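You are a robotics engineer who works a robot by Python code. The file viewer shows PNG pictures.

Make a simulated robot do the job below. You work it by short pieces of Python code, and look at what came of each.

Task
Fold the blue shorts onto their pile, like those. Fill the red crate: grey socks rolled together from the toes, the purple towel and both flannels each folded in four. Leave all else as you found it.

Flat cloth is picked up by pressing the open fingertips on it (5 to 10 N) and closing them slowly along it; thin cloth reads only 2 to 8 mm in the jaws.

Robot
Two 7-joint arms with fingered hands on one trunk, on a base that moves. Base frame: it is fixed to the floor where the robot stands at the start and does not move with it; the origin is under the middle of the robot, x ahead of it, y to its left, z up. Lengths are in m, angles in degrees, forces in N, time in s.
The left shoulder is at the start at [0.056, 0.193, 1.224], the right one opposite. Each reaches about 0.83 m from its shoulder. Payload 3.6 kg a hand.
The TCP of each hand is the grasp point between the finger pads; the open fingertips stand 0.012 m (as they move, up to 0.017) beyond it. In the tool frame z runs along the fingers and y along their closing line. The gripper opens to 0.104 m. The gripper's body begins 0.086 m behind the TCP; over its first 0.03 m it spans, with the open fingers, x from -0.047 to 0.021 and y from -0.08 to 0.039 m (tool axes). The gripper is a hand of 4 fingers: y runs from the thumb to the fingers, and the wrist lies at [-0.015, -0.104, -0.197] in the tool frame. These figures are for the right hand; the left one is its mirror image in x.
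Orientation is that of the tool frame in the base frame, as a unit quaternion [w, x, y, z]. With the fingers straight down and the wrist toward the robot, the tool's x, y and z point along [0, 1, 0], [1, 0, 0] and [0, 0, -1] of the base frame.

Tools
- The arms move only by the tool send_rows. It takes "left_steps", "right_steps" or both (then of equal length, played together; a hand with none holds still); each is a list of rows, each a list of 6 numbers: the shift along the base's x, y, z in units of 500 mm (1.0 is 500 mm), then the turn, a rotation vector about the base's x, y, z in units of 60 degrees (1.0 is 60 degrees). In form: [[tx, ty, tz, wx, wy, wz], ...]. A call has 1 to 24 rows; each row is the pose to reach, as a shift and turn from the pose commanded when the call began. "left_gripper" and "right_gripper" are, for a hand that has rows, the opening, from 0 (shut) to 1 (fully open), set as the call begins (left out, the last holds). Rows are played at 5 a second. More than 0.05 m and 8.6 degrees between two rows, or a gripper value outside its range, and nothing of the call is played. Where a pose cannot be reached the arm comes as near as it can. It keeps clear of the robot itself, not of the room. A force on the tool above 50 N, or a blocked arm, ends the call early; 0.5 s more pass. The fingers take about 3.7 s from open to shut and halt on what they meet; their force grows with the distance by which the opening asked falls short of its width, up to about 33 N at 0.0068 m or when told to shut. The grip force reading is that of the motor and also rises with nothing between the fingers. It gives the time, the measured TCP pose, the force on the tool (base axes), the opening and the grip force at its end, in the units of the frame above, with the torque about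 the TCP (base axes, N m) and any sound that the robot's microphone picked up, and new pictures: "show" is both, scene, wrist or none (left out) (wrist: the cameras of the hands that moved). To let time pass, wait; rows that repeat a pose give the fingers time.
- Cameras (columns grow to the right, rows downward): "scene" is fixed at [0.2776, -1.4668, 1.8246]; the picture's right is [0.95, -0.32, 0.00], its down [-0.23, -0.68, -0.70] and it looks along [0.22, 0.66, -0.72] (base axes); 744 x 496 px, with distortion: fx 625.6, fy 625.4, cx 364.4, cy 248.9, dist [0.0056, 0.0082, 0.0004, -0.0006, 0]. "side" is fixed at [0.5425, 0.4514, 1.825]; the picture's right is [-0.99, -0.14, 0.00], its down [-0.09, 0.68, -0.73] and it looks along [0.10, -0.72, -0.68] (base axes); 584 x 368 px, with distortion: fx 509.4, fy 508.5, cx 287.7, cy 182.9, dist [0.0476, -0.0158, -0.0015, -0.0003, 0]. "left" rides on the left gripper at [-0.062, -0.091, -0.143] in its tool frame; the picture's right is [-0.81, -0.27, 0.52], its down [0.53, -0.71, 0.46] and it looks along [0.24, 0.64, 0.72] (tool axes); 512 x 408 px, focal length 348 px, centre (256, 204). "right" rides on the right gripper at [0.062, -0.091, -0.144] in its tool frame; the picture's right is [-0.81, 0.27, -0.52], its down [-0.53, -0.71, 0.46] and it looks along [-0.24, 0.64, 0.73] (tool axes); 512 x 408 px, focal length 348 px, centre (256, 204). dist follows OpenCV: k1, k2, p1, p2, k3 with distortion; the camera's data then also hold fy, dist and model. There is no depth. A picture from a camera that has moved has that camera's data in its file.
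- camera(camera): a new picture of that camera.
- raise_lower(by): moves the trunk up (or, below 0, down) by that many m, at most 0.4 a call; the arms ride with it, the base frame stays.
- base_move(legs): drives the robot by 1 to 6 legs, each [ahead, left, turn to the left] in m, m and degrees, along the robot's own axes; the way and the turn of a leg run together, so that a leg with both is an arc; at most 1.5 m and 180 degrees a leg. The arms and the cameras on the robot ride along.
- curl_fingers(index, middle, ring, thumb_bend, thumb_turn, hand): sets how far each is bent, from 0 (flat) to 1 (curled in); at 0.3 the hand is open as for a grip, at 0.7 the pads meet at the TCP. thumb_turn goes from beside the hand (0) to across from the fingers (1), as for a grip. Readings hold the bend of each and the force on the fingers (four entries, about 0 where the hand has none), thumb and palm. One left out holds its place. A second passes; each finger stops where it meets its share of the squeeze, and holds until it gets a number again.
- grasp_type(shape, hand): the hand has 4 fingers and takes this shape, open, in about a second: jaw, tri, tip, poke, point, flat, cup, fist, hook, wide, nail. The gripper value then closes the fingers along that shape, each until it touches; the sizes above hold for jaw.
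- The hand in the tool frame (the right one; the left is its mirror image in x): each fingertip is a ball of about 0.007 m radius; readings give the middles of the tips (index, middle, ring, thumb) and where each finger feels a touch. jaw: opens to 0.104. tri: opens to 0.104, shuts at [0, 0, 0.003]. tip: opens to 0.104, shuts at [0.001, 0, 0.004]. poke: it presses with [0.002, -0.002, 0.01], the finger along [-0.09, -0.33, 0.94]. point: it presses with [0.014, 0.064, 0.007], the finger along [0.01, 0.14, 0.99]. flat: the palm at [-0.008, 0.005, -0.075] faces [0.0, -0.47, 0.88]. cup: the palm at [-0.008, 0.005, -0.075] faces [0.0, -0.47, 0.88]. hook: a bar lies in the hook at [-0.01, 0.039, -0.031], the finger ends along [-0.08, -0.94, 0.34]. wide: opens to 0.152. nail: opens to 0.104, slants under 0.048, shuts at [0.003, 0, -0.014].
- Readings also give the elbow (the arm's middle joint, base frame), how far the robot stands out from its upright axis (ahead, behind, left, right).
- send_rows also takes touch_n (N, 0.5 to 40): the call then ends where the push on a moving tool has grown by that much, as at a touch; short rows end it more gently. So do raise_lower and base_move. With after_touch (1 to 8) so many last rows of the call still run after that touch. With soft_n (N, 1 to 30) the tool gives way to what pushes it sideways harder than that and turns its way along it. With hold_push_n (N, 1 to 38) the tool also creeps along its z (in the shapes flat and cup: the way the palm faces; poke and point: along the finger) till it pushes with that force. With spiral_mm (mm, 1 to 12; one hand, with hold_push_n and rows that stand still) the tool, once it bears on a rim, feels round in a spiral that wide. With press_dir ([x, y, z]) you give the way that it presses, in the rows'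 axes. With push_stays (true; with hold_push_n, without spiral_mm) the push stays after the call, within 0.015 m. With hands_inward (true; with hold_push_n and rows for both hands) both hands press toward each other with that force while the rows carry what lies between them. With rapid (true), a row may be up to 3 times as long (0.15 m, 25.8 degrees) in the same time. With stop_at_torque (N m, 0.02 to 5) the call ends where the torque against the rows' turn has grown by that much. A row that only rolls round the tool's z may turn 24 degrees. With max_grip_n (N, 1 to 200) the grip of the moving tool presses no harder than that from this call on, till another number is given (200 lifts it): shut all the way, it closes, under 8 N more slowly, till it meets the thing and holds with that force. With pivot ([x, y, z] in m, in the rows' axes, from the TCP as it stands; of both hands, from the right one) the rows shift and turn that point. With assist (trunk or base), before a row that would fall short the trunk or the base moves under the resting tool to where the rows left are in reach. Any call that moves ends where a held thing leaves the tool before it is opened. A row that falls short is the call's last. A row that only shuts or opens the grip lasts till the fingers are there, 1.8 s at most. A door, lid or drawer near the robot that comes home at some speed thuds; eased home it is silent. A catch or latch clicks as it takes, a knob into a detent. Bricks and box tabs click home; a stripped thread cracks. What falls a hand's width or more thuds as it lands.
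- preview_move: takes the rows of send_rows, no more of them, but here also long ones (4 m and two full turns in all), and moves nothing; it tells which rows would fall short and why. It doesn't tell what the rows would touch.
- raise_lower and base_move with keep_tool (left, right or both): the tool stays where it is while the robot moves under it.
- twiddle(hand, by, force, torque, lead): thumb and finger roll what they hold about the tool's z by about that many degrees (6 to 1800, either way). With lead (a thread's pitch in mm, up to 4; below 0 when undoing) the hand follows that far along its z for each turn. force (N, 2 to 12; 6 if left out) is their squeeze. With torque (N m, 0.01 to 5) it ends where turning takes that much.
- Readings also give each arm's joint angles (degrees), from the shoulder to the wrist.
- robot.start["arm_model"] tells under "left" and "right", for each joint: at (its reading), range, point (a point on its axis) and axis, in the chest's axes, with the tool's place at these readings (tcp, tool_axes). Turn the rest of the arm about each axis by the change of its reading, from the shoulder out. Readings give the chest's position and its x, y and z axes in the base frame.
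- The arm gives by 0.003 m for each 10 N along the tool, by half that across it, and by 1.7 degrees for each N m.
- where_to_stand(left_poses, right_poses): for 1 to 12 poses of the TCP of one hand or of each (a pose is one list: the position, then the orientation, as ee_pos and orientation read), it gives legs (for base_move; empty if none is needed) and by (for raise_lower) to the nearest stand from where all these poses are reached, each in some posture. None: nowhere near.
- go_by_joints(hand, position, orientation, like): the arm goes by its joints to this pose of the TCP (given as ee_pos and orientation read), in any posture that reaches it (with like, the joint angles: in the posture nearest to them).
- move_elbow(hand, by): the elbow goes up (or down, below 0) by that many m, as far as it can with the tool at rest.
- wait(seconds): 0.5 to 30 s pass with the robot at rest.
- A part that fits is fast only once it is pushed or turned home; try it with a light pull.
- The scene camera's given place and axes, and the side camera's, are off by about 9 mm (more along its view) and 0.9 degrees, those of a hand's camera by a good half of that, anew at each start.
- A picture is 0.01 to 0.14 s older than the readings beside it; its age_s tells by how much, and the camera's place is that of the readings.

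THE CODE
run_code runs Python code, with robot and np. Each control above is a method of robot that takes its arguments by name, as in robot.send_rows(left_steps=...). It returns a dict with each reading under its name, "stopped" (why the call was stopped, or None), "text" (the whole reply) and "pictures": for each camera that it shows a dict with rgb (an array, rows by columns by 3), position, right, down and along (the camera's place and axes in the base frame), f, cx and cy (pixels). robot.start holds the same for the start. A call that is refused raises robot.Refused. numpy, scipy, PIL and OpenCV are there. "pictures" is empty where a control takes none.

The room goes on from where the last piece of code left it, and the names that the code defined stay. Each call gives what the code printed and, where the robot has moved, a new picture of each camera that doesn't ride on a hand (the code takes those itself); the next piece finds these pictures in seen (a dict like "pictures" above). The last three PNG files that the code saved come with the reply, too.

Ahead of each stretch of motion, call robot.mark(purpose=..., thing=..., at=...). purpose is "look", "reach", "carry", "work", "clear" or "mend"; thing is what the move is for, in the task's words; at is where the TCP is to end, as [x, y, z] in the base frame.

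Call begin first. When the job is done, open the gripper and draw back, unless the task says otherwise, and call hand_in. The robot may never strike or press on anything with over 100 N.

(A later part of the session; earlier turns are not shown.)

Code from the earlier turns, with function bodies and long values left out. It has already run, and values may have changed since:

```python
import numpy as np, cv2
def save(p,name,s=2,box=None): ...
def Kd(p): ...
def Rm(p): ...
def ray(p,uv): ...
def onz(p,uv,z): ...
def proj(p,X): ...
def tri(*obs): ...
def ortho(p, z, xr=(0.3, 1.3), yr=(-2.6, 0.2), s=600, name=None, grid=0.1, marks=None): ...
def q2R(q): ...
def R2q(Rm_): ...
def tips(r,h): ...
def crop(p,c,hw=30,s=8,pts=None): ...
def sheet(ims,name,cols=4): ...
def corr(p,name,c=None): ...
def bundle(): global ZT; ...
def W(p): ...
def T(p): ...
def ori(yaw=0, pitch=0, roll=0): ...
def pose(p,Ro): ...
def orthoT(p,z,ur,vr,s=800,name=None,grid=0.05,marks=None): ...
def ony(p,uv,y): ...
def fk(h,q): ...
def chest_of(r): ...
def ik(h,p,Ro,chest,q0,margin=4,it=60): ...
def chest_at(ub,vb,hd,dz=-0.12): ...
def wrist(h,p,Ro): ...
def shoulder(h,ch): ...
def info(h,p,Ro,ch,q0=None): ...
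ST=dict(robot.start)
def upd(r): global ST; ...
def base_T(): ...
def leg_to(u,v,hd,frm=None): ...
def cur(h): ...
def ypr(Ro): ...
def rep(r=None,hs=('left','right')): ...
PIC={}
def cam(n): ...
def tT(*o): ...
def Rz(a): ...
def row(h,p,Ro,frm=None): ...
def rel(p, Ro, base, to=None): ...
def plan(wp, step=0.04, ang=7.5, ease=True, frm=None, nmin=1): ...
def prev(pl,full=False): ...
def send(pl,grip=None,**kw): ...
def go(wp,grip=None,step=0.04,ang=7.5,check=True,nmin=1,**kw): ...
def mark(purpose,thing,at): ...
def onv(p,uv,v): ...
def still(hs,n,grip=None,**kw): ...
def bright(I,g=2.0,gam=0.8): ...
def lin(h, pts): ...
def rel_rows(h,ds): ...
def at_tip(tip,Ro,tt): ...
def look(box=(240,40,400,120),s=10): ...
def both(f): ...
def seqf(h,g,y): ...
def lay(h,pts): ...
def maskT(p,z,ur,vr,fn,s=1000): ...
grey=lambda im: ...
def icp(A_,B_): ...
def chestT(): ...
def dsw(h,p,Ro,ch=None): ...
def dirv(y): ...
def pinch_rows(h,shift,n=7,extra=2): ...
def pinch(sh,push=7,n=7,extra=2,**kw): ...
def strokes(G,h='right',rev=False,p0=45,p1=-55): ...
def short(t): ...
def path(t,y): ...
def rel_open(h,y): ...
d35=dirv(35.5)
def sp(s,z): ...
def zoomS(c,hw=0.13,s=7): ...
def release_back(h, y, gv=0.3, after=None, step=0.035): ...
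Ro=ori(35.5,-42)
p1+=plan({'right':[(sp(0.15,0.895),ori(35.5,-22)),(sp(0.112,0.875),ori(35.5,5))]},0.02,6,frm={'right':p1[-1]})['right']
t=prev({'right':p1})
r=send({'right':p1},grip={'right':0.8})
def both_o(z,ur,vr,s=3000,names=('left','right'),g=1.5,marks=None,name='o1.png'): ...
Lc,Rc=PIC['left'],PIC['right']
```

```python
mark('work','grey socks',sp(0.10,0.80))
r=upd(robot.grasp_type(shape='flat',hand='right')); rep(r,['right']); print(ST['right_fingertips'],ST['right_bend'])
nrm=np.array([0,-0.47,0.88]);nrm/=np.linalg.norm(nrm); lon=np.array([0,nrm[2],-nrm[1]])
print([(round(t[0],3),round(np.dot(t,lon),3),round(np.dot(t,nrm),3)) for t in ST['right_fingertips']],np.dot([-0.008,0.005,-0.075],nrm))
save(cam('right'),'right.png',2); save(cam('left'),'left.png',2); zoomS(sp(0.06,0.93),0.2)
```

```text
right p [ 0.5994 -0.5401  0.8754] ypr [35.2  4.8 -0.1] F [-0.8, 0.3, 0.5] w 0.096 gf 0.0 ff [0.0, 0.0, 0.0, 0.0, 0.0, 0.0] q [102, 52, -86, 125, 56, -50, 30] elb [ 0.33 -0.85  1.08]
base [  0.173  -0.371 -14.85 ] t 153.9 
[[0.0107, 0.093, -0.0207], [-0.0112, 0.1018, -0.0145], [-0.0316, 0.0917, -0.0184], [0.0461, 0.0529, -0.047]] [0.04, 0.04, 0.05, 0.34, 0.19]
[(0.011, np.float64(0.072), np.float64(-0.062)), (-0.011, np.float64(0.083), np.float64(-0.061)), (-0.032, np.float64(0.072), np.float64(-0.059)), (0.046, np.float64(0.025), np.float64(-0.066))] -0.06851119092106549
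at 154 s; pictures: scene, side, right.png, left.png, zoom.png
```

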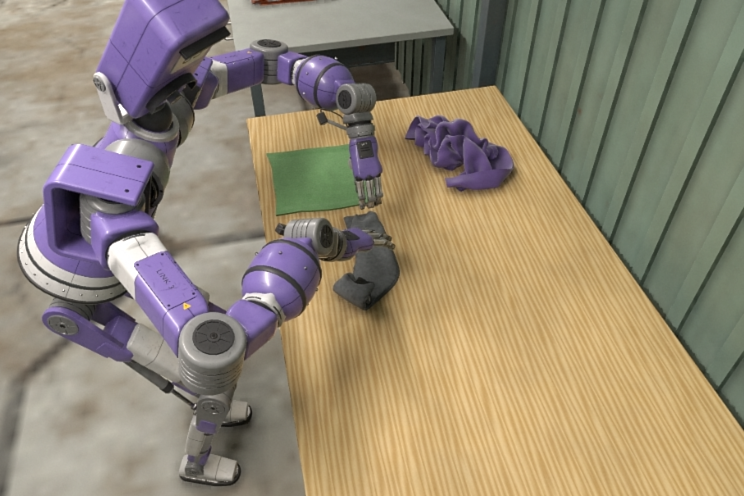

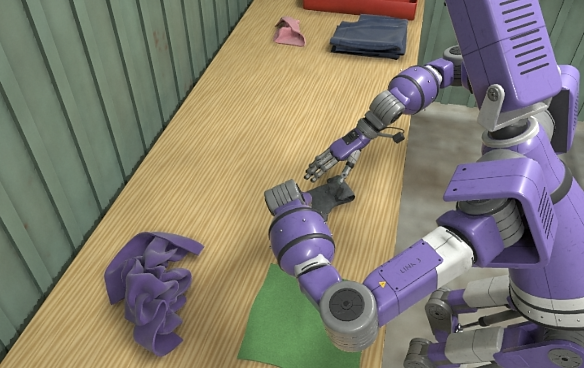

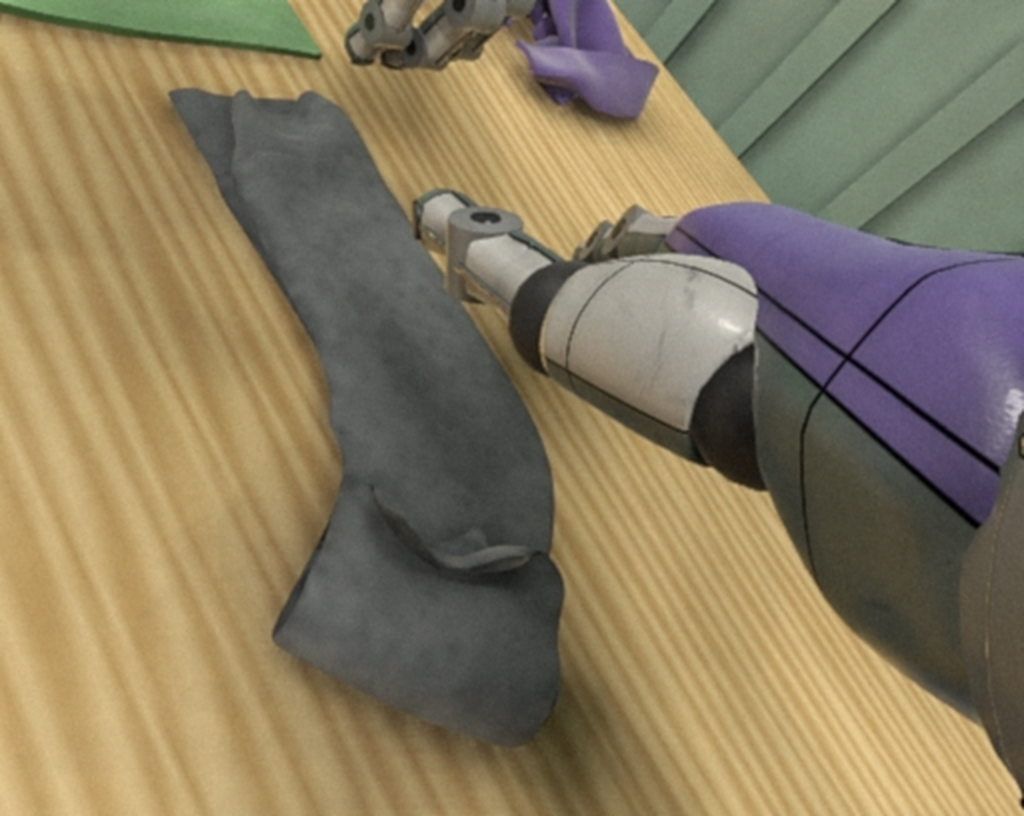

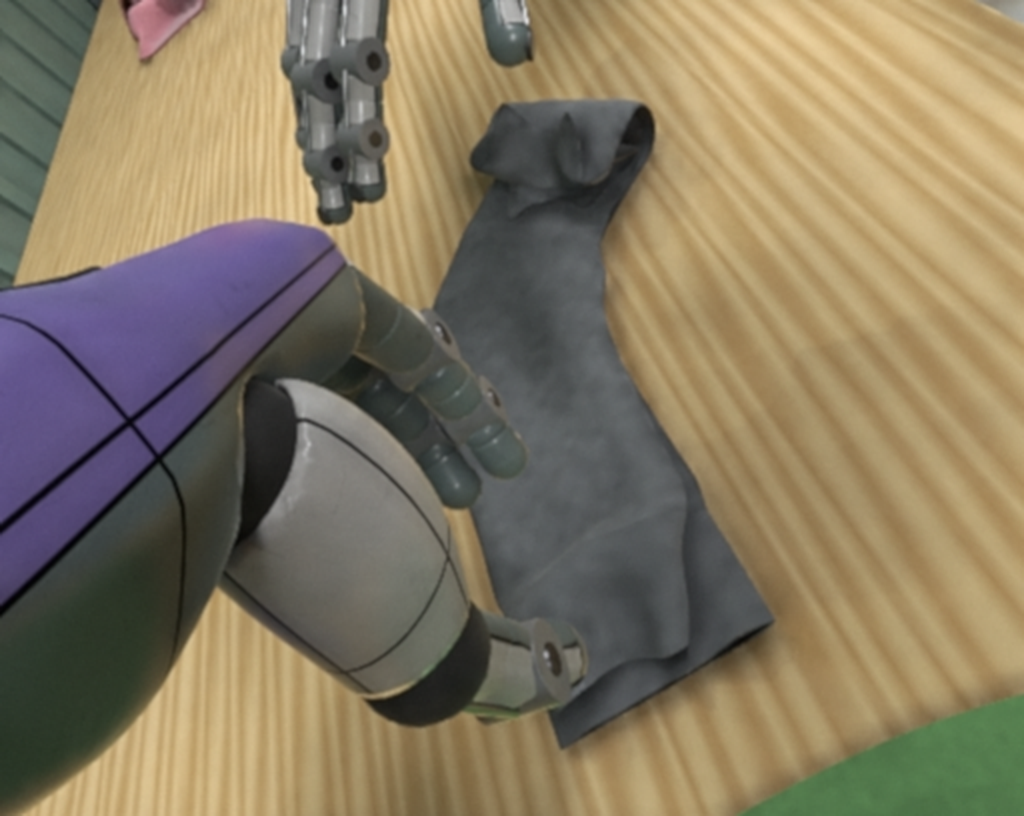

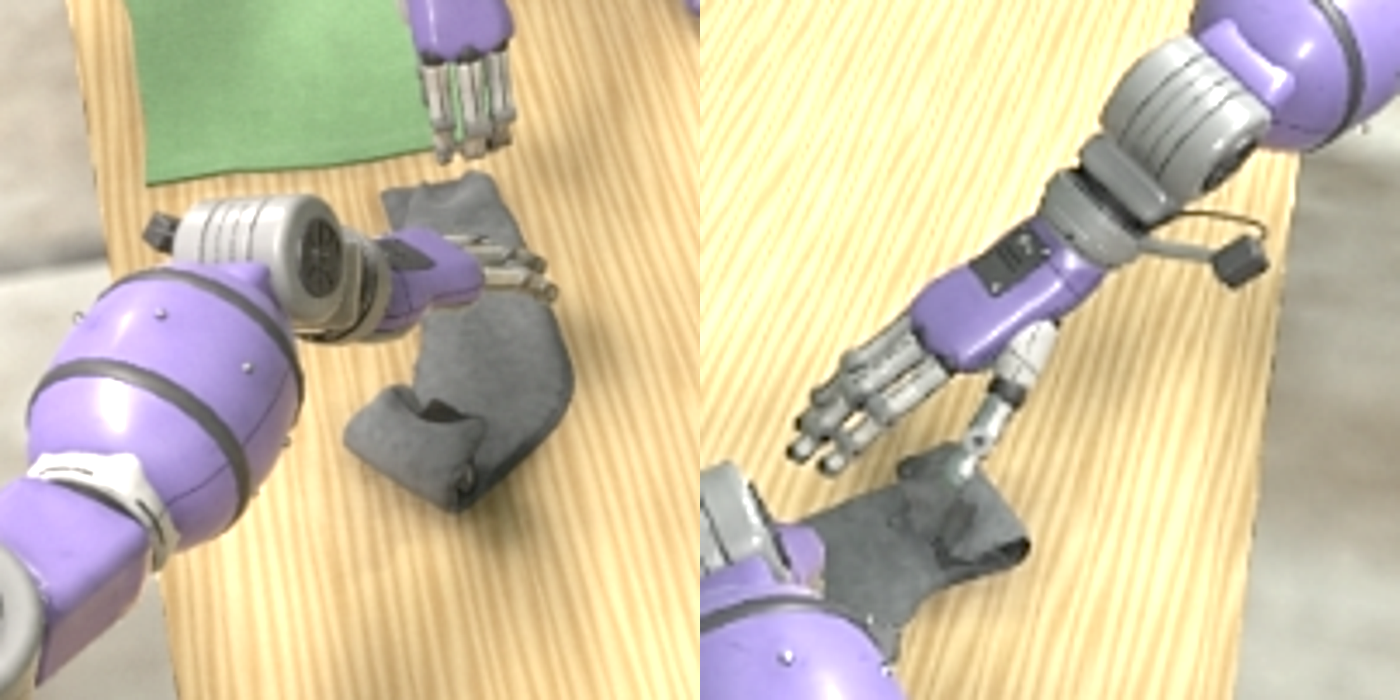

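```python
Q=np.array([-0.011,0,0])+0.076*lon-0.054*nrm
def fq(p,y,pt=33): return at_tip(p,ori(y,pt),Q)
def qcur(): p,Ro=cur('right'); return p+Ro@Q
print(qcur())
p1=plan({'right':[fq(sp(0.10,0.87),35.5,28),fq(sp(0.088,0.836),35.5,32),fq(sp(0.094,0.825),35.5)]},0.035,8)['right']
p2=plan({'right':[fq(sp(0.135,0.826),37),fq(sp(0.175,0.828),42)]},0.012,8,frm={'right':p1[-1]})['right']
pl={'right':p1+p2}; t=prev(pl); print(t); assert 'every row' in t
r=send(pl); rep(r,['right'])
save(cam('right'),'right.png',2); save(cam('left'),'left.png',2); zoomS(sp(0.13,0.82))
```

```text
[ 0.6802 -0.4966  0.895 ]
every row is in reach
right p [ 0.5904 -0.5428  0.7676] ypr [41.8 33.2 -0.2] F [-0.2, -0.1, 0.4] w 0.096 gf 0.1 ff [0.0, 0.1, 0.1, 0.1, 0.1, 0.0] q [65, 57, -76, 111, -11, -1, 61] elb [ 0.24 -0.85  0.99]
base [  0.173  -0.371 -14.85 ] t 157.4
at 158 s; pictures: scene, side, right.png, left.png, zoom.png
```

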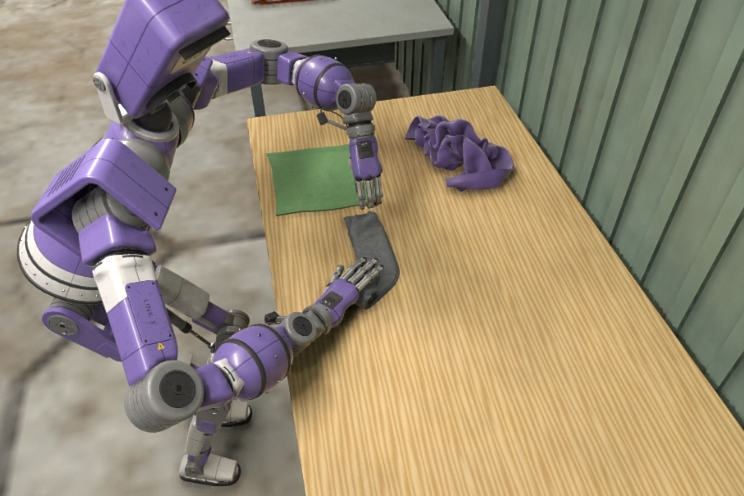

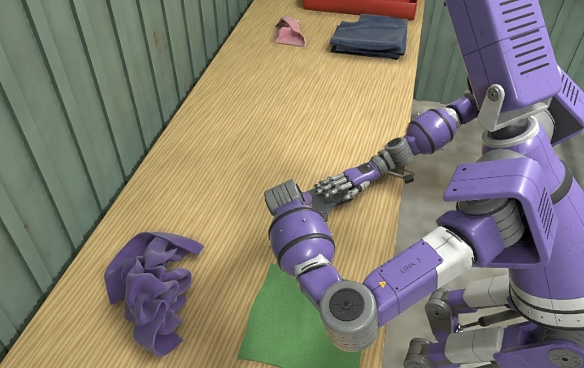

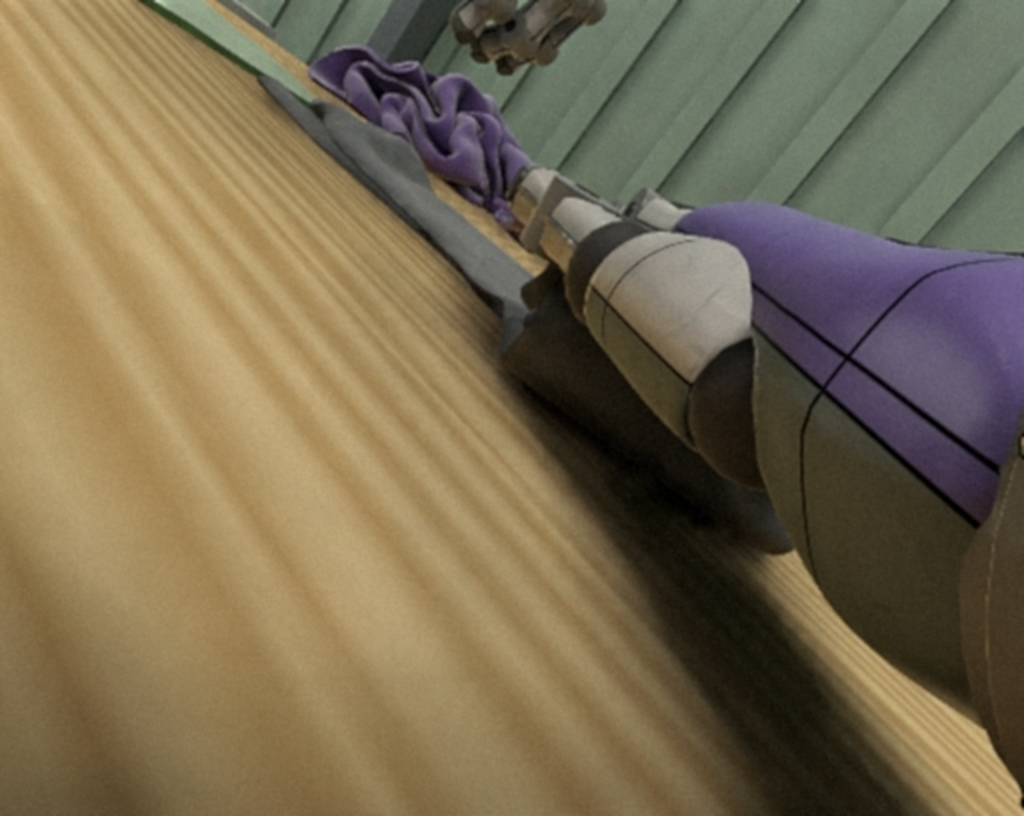

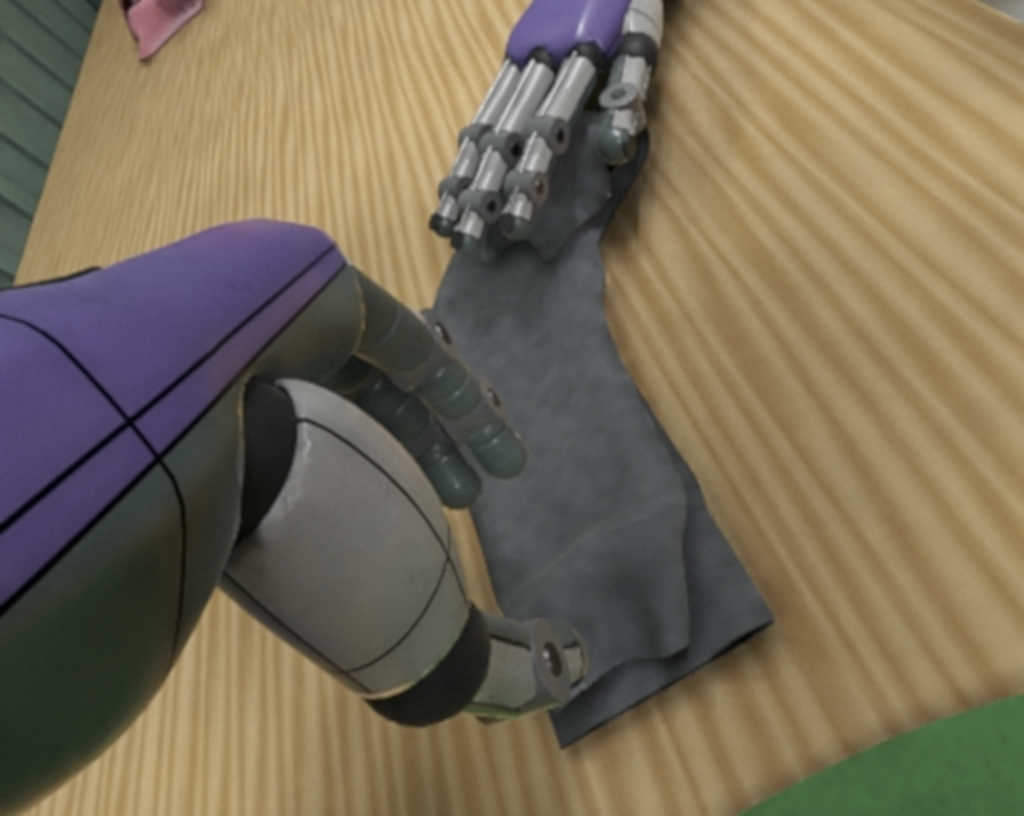

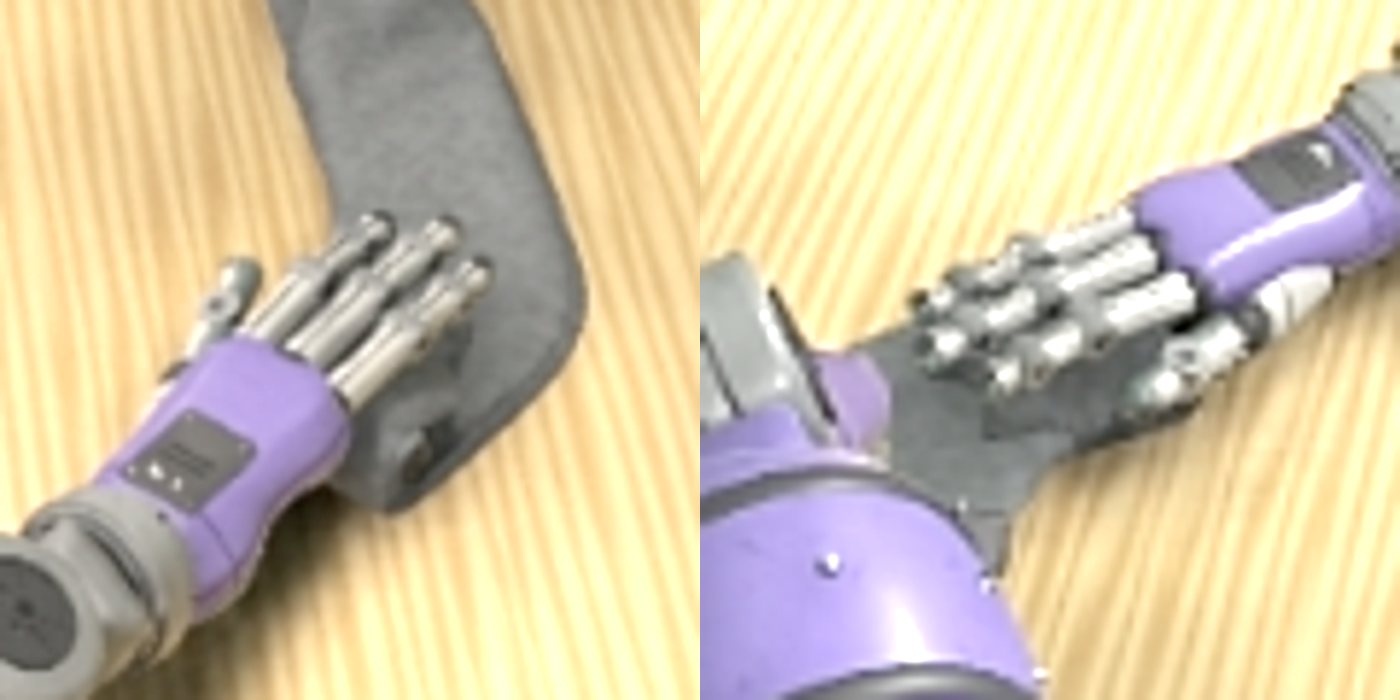

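```python
mark('reach','grey socks',sp(0.125,0.87))
p,Ro=cur('right')
r=go({'right':[(p+[0,0,0.04],ori(41,28)),(sp(0.122,0.872),ori(37,4))]},step=0.03)
r=upd(robot.grasp_type(shape='jaw',hand='right'))
save(cam('right'),'right.png',2); save(cam('left'),'left.png',2); cam('scene')
both_o(0.815,(0.52,0.74),(-0.64,-0.42),3000,('left','right','scene'),marks=[sp(s,0) for s in (0.06,0.08,0.1,0.12,0.14,0.16,0.18)])
```

```text
right p [ 0.6068 -0.5347  0.872 ] ypr [36.8  4.   0.4] F [-0.8, 0.8, 0.3] w 0.096 gf 0.1 ff [0.0, 0.1, 0.1, 0.0, 0.0, 0.0] q [138, 43, -127, 123, 53, -28, 50] elb [ 0.37 -0.83  1.2 ]
base [  0.173  -0.371 -14.85 ] t 159.4
at 160 s; pictures: scene, side, right.png, left.png, o1.png
```

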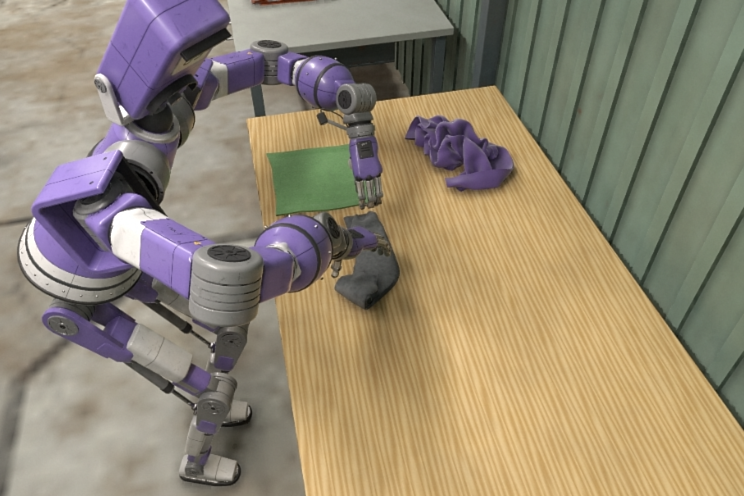

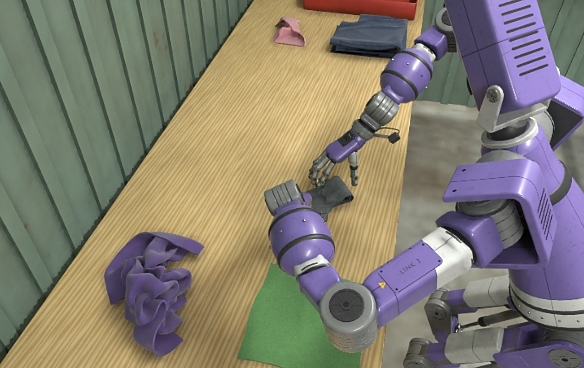

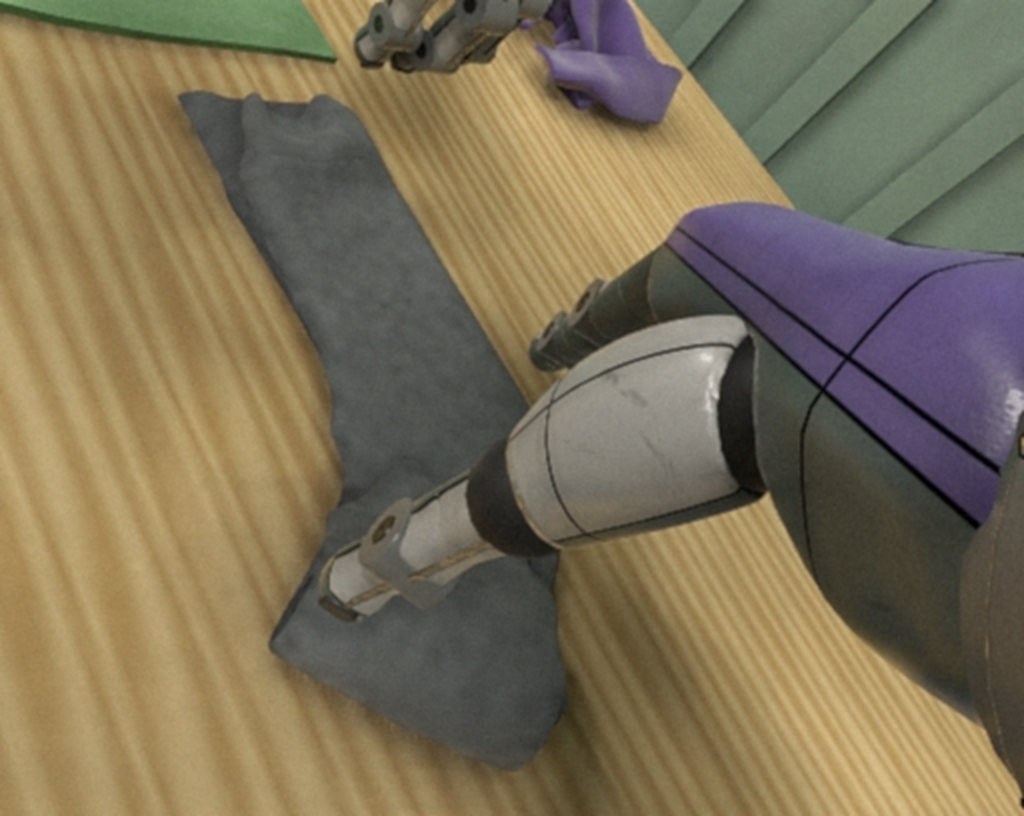

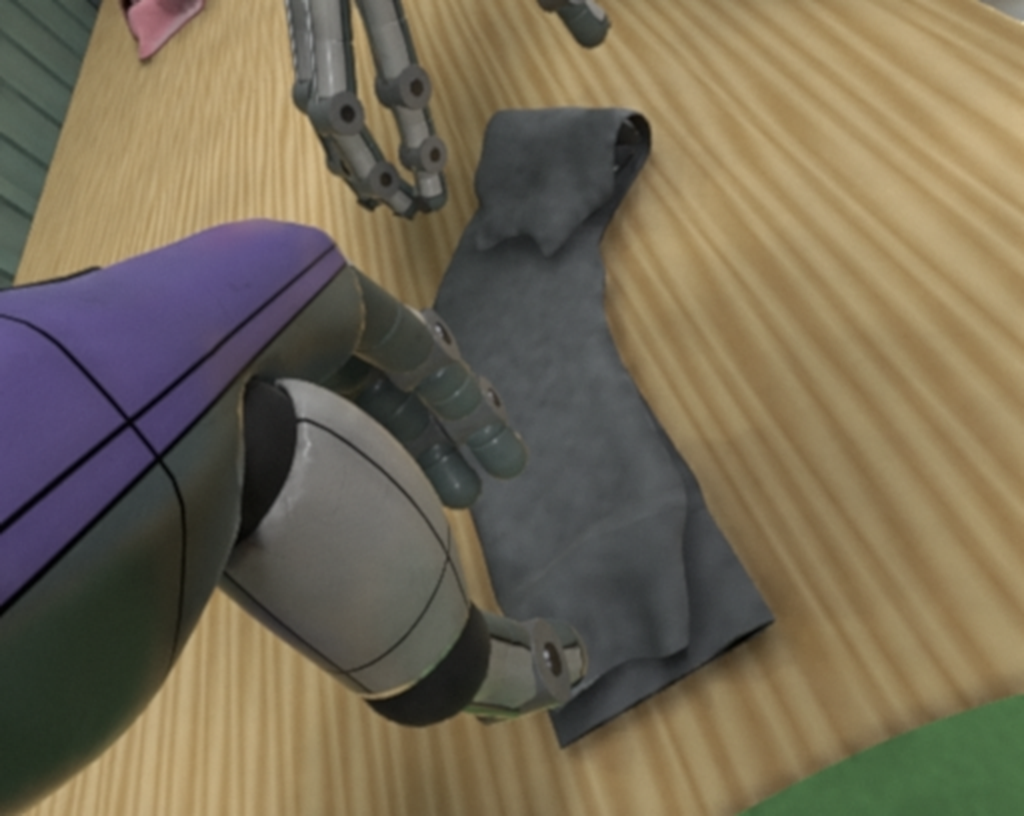

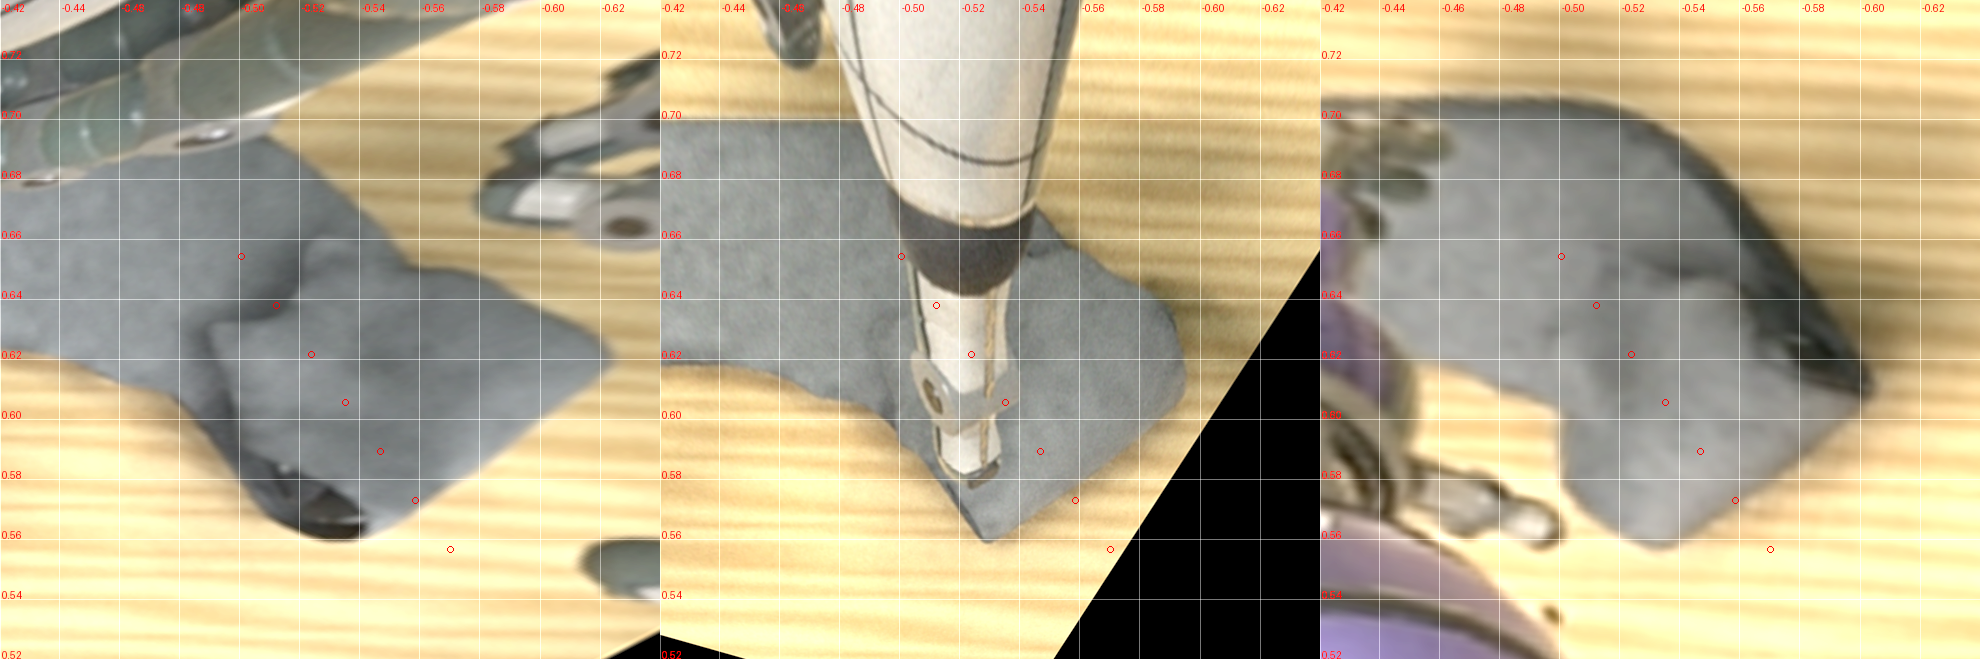

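```python
lat=dirv(35.5+90)
mark('work','grey socks',sp(0.098,0.823))
Ro=ori(37,4.5)
r=go({'right':[(sp(0.125,0.8185)+lat*0.005,Ro)]},step=0.02); print(ST['right_fingertips'])
N=15
pl={'right':[(sp(0.125-0.027*min(1,(k+1)/N),0.8185+0.005*min(1,(k+1)/N))+lat*0.005,Ro) for k in range(N+1)]}
r=send(pl,grip={'right':0.17}); rep(r,['right'])
save(cam('right'),'right.png',2); save(cam('left'),'left.png',4,(160,0,400,200)); zoomS(sp(0.11,0.82),0.1)
```

```text
right p [ 0.6069 -0.528   0.8184] ypr [36.9  4.3  0.1] F [-0.3, 0.0, 0.6] w 0.0969 gf 0.2 ff [0.0, 0.0, 0.0, 0.0, 0.0, 0.1] q [125, 42, -123, 119, 41, -30, 54] elb [ 0.38 -0.83  1.15]
base [  0.173  -0.371 -14.85 ] t 161.6 
[[0.006, 0.0537, 0.0043], [-0.0109, 0.0588, 0.0039], [-0.0281, 0.0596, 0.0002], [0.0004, -0.0596, 0.0015]]
right p [ 0.5854 -0.5439  0.8237] ypr [37.3  4.6 -0.3] F [-0.6, 0.0, 0.1] w 0.009 gf 0.2 ff [0.0, 0.0, 0.1, 0.0, 0.0, 0.0] q [126, 48, -124, 124, 39, -30, 53] elb [ 0.36 -0.84  1.15]
base [  0.173  -0.371 -14.85 ] t 165.1
at 165 s; pictures: scene, side, right.png, left.png, zoom.png
```

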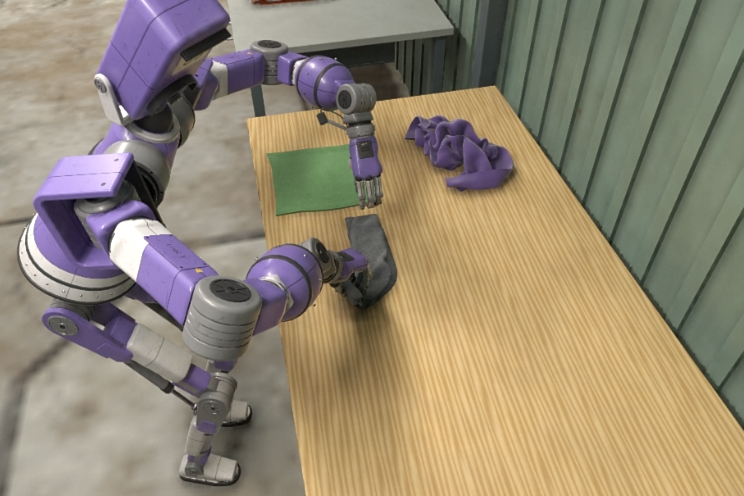

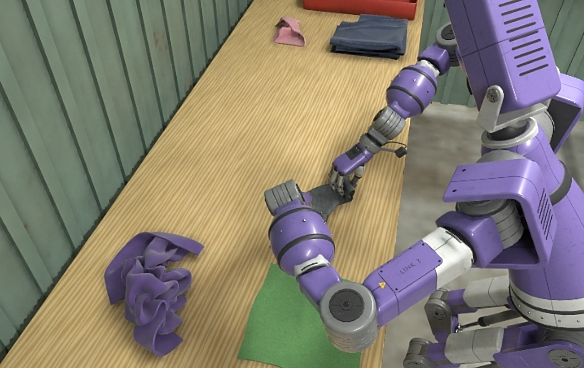

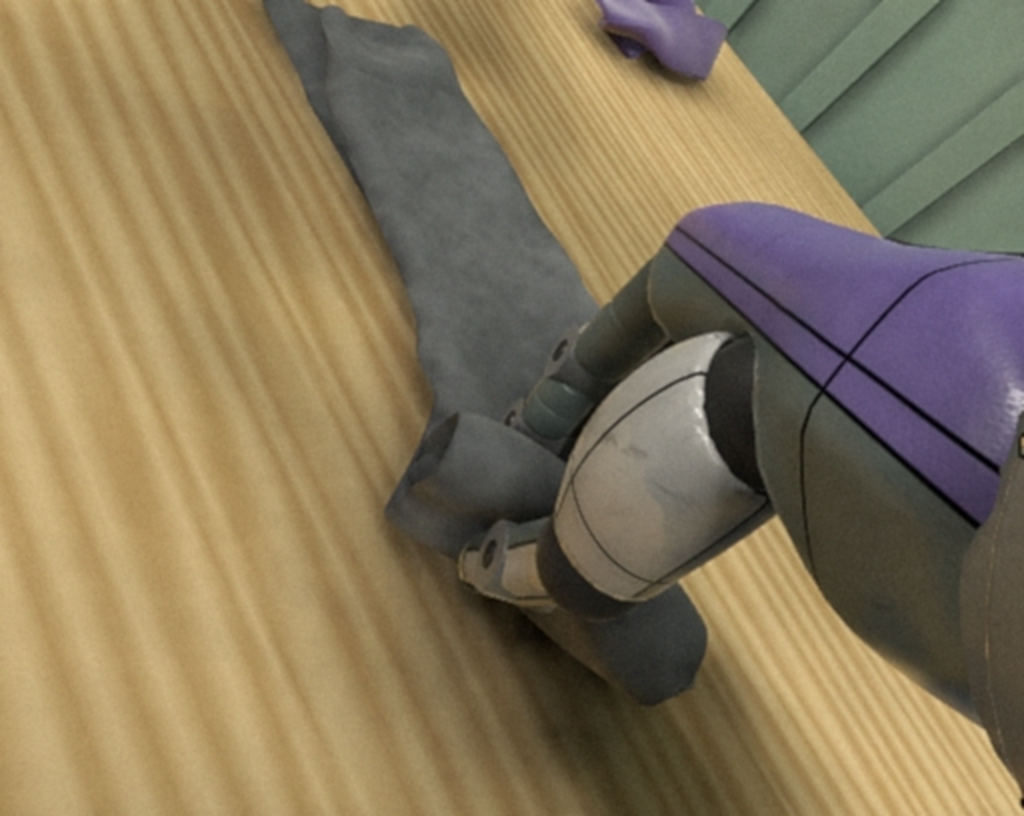

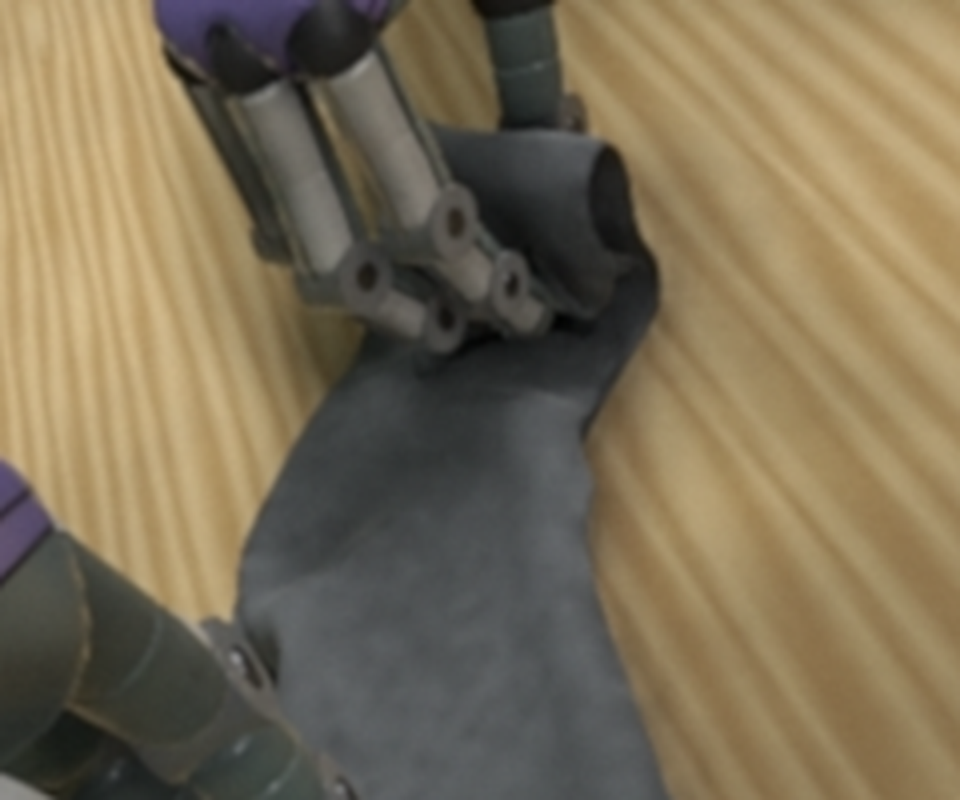

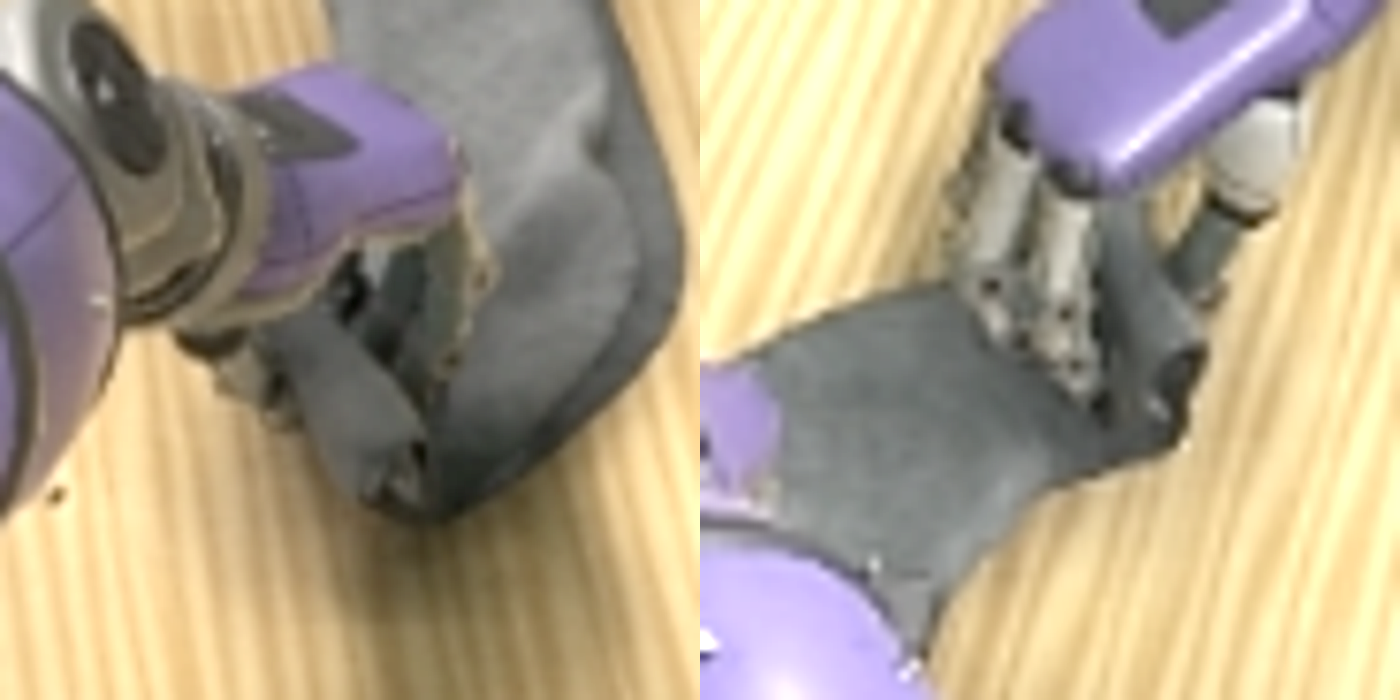

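```python
def run(h,pl,grip=None,**kw):
    t=prev({h:pl}); assert 'every row' in t,t
    r=send({h:pl},grip=None if grip is None else {h:grip},**kw); rep(r,[h]); return r
def P(h,wps,step=0.035,ang=8,frm=None): return plan({h:wps},step,ang,frm=None if frm is None else {h:frm})[h]
mark('work','grey socks',sp(0.122,0.838))
r=run('right',P('right',[(sp(0.106,0.832)+lat*0.004,ori(39,-28)),(sp(0.122,0.838)+lat*0.003,ori(42,-62))],0.02,7.5))
save(cam('left'),'a.png',4,(160,0,400,200))
def release(y,gv,up,back,after,rise=0.011):
    p,Ro=cur('right'); d=dirv(y)
    p1=[(p+d*a+[0,0,z],Ro) for a,z in ((0,rise*.35),(0.001,rise*.7),(0.004,rise),(0.014,rise),(0.028,rise+0.002),(0.04,rise+0.01))]
    return run('right',p1+P('right',after,0.035,8.3,p1[-1]),gv)
r=release(42,0.36,0,0,[(sp(0.15,0.885),ori(43,-35)),(sp(0.115,0.875),ori(44,15))])
save(cam('left'),'left.png',4,(160,0,400,200)); zoomS(sp(0.11,0.82),0.1); cam('right')
```

```text
right p [ 0.6046 -0.5318  0.8377] ypr [ 41.6 -61.7   0. ] F [-0.9, 0.6, 0.1] w 0.0088 gf 0.7 ff [0.1, 0.0, 0.1, 0.0, 0.0, 0.0] q [122, -1, -120, 64, 107, -89, 3] elb [ 0.5  -0.63  1.14]
base [  0.173  -0.371 -14.85 ] t 167.6 
right p [ 0.602  -0.5385  0.8758] ypr [43.9 14.7 -0.3] F [-0.6, -0.2, 0.2] w 0.0347 gf 0.0 ff [0.0, 0.1, 0.0, 0.0, 0.1, 0.0] q [105, 57, -94, 124, 59, -31, 18] elb [ 0.31 -0.86  1.09]
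base [  0.173  -0.371 -14.85 ] t 171.8
at 172 s; pictures: scene, side, a.png, left.png, zoom.png
```

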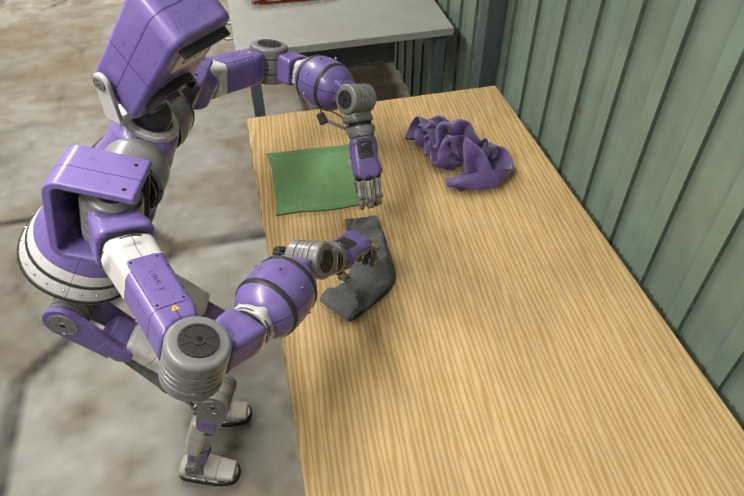

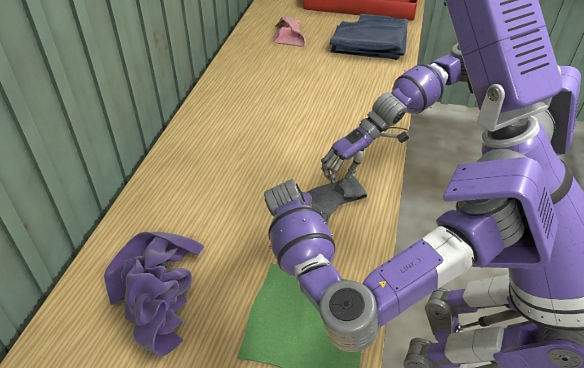

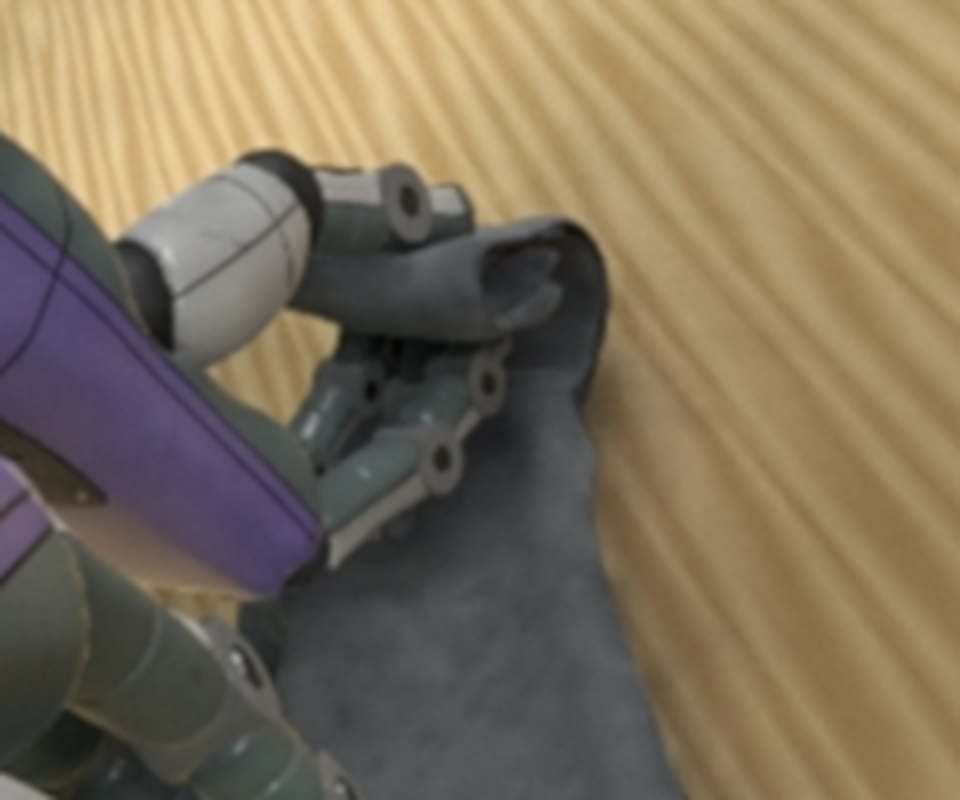

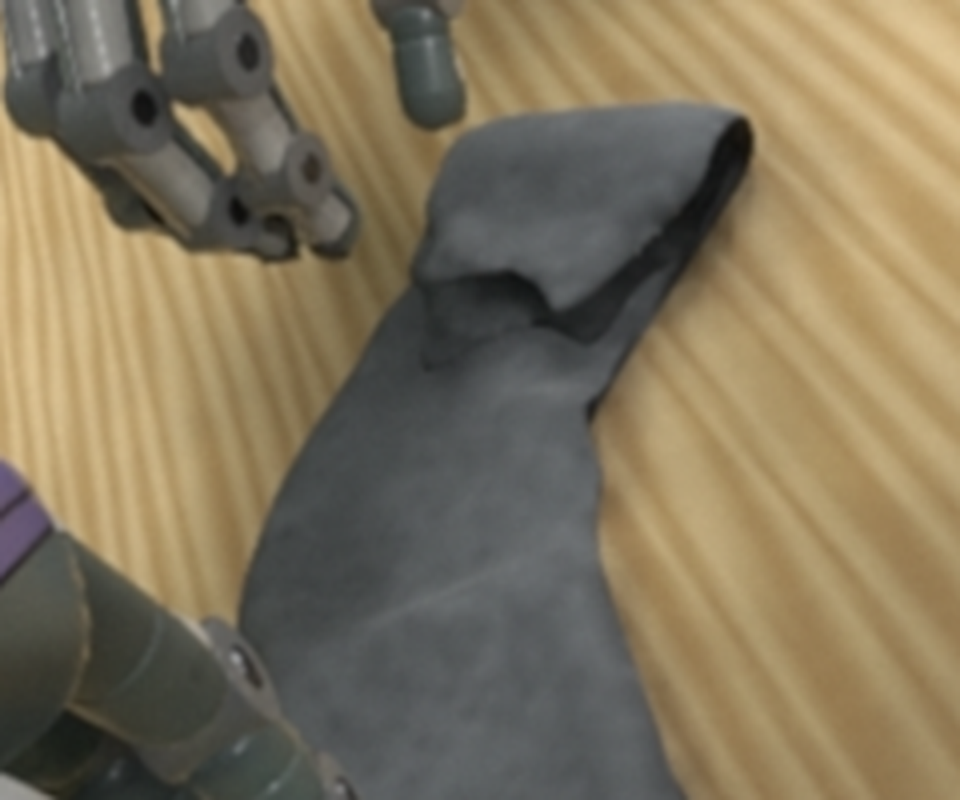

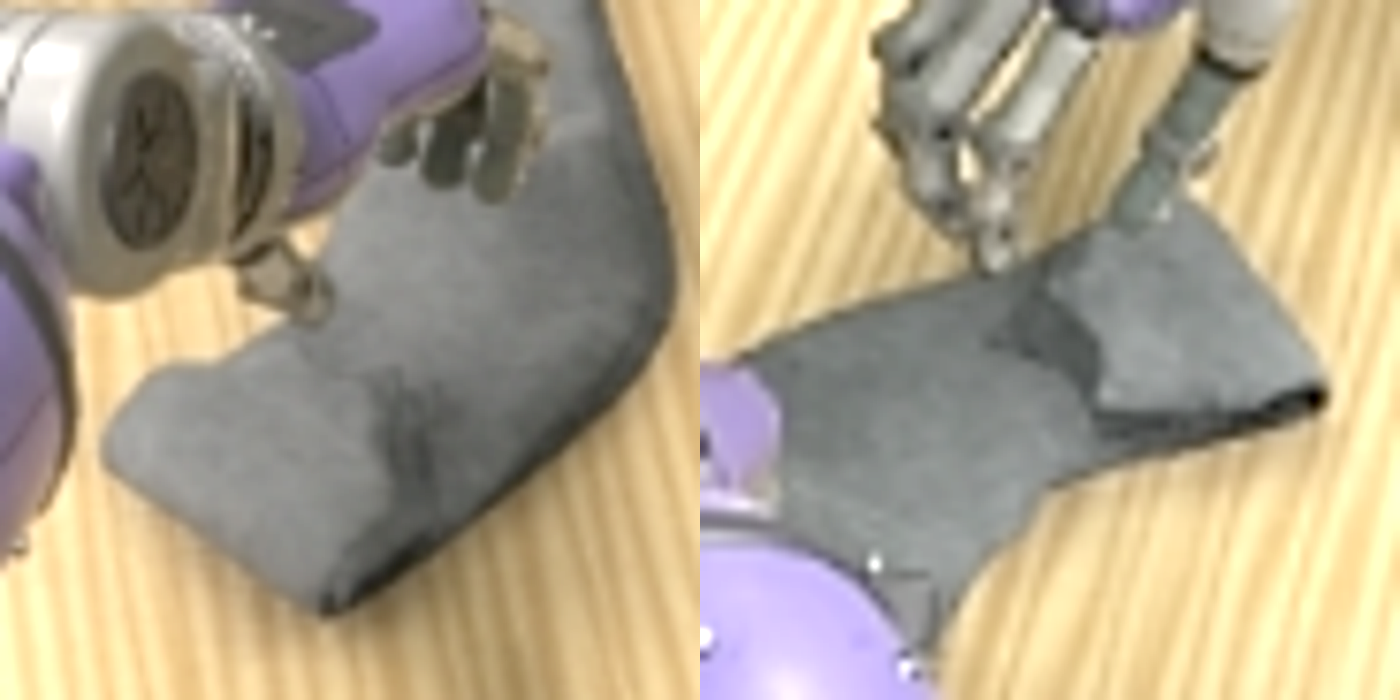

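```python
cam('left');cam('right');cam('scene');cam('side')
both_o(0.812,(0.50,0.74),(-0.66,-0.40),2400,('left','right','scene'),marks=[sp(s,0) for s in (0.04,0.06,0.08,0.1,0.12,0.14,0.16,0.18)])
```

```text
at 172 s; pictures: o1.png
```

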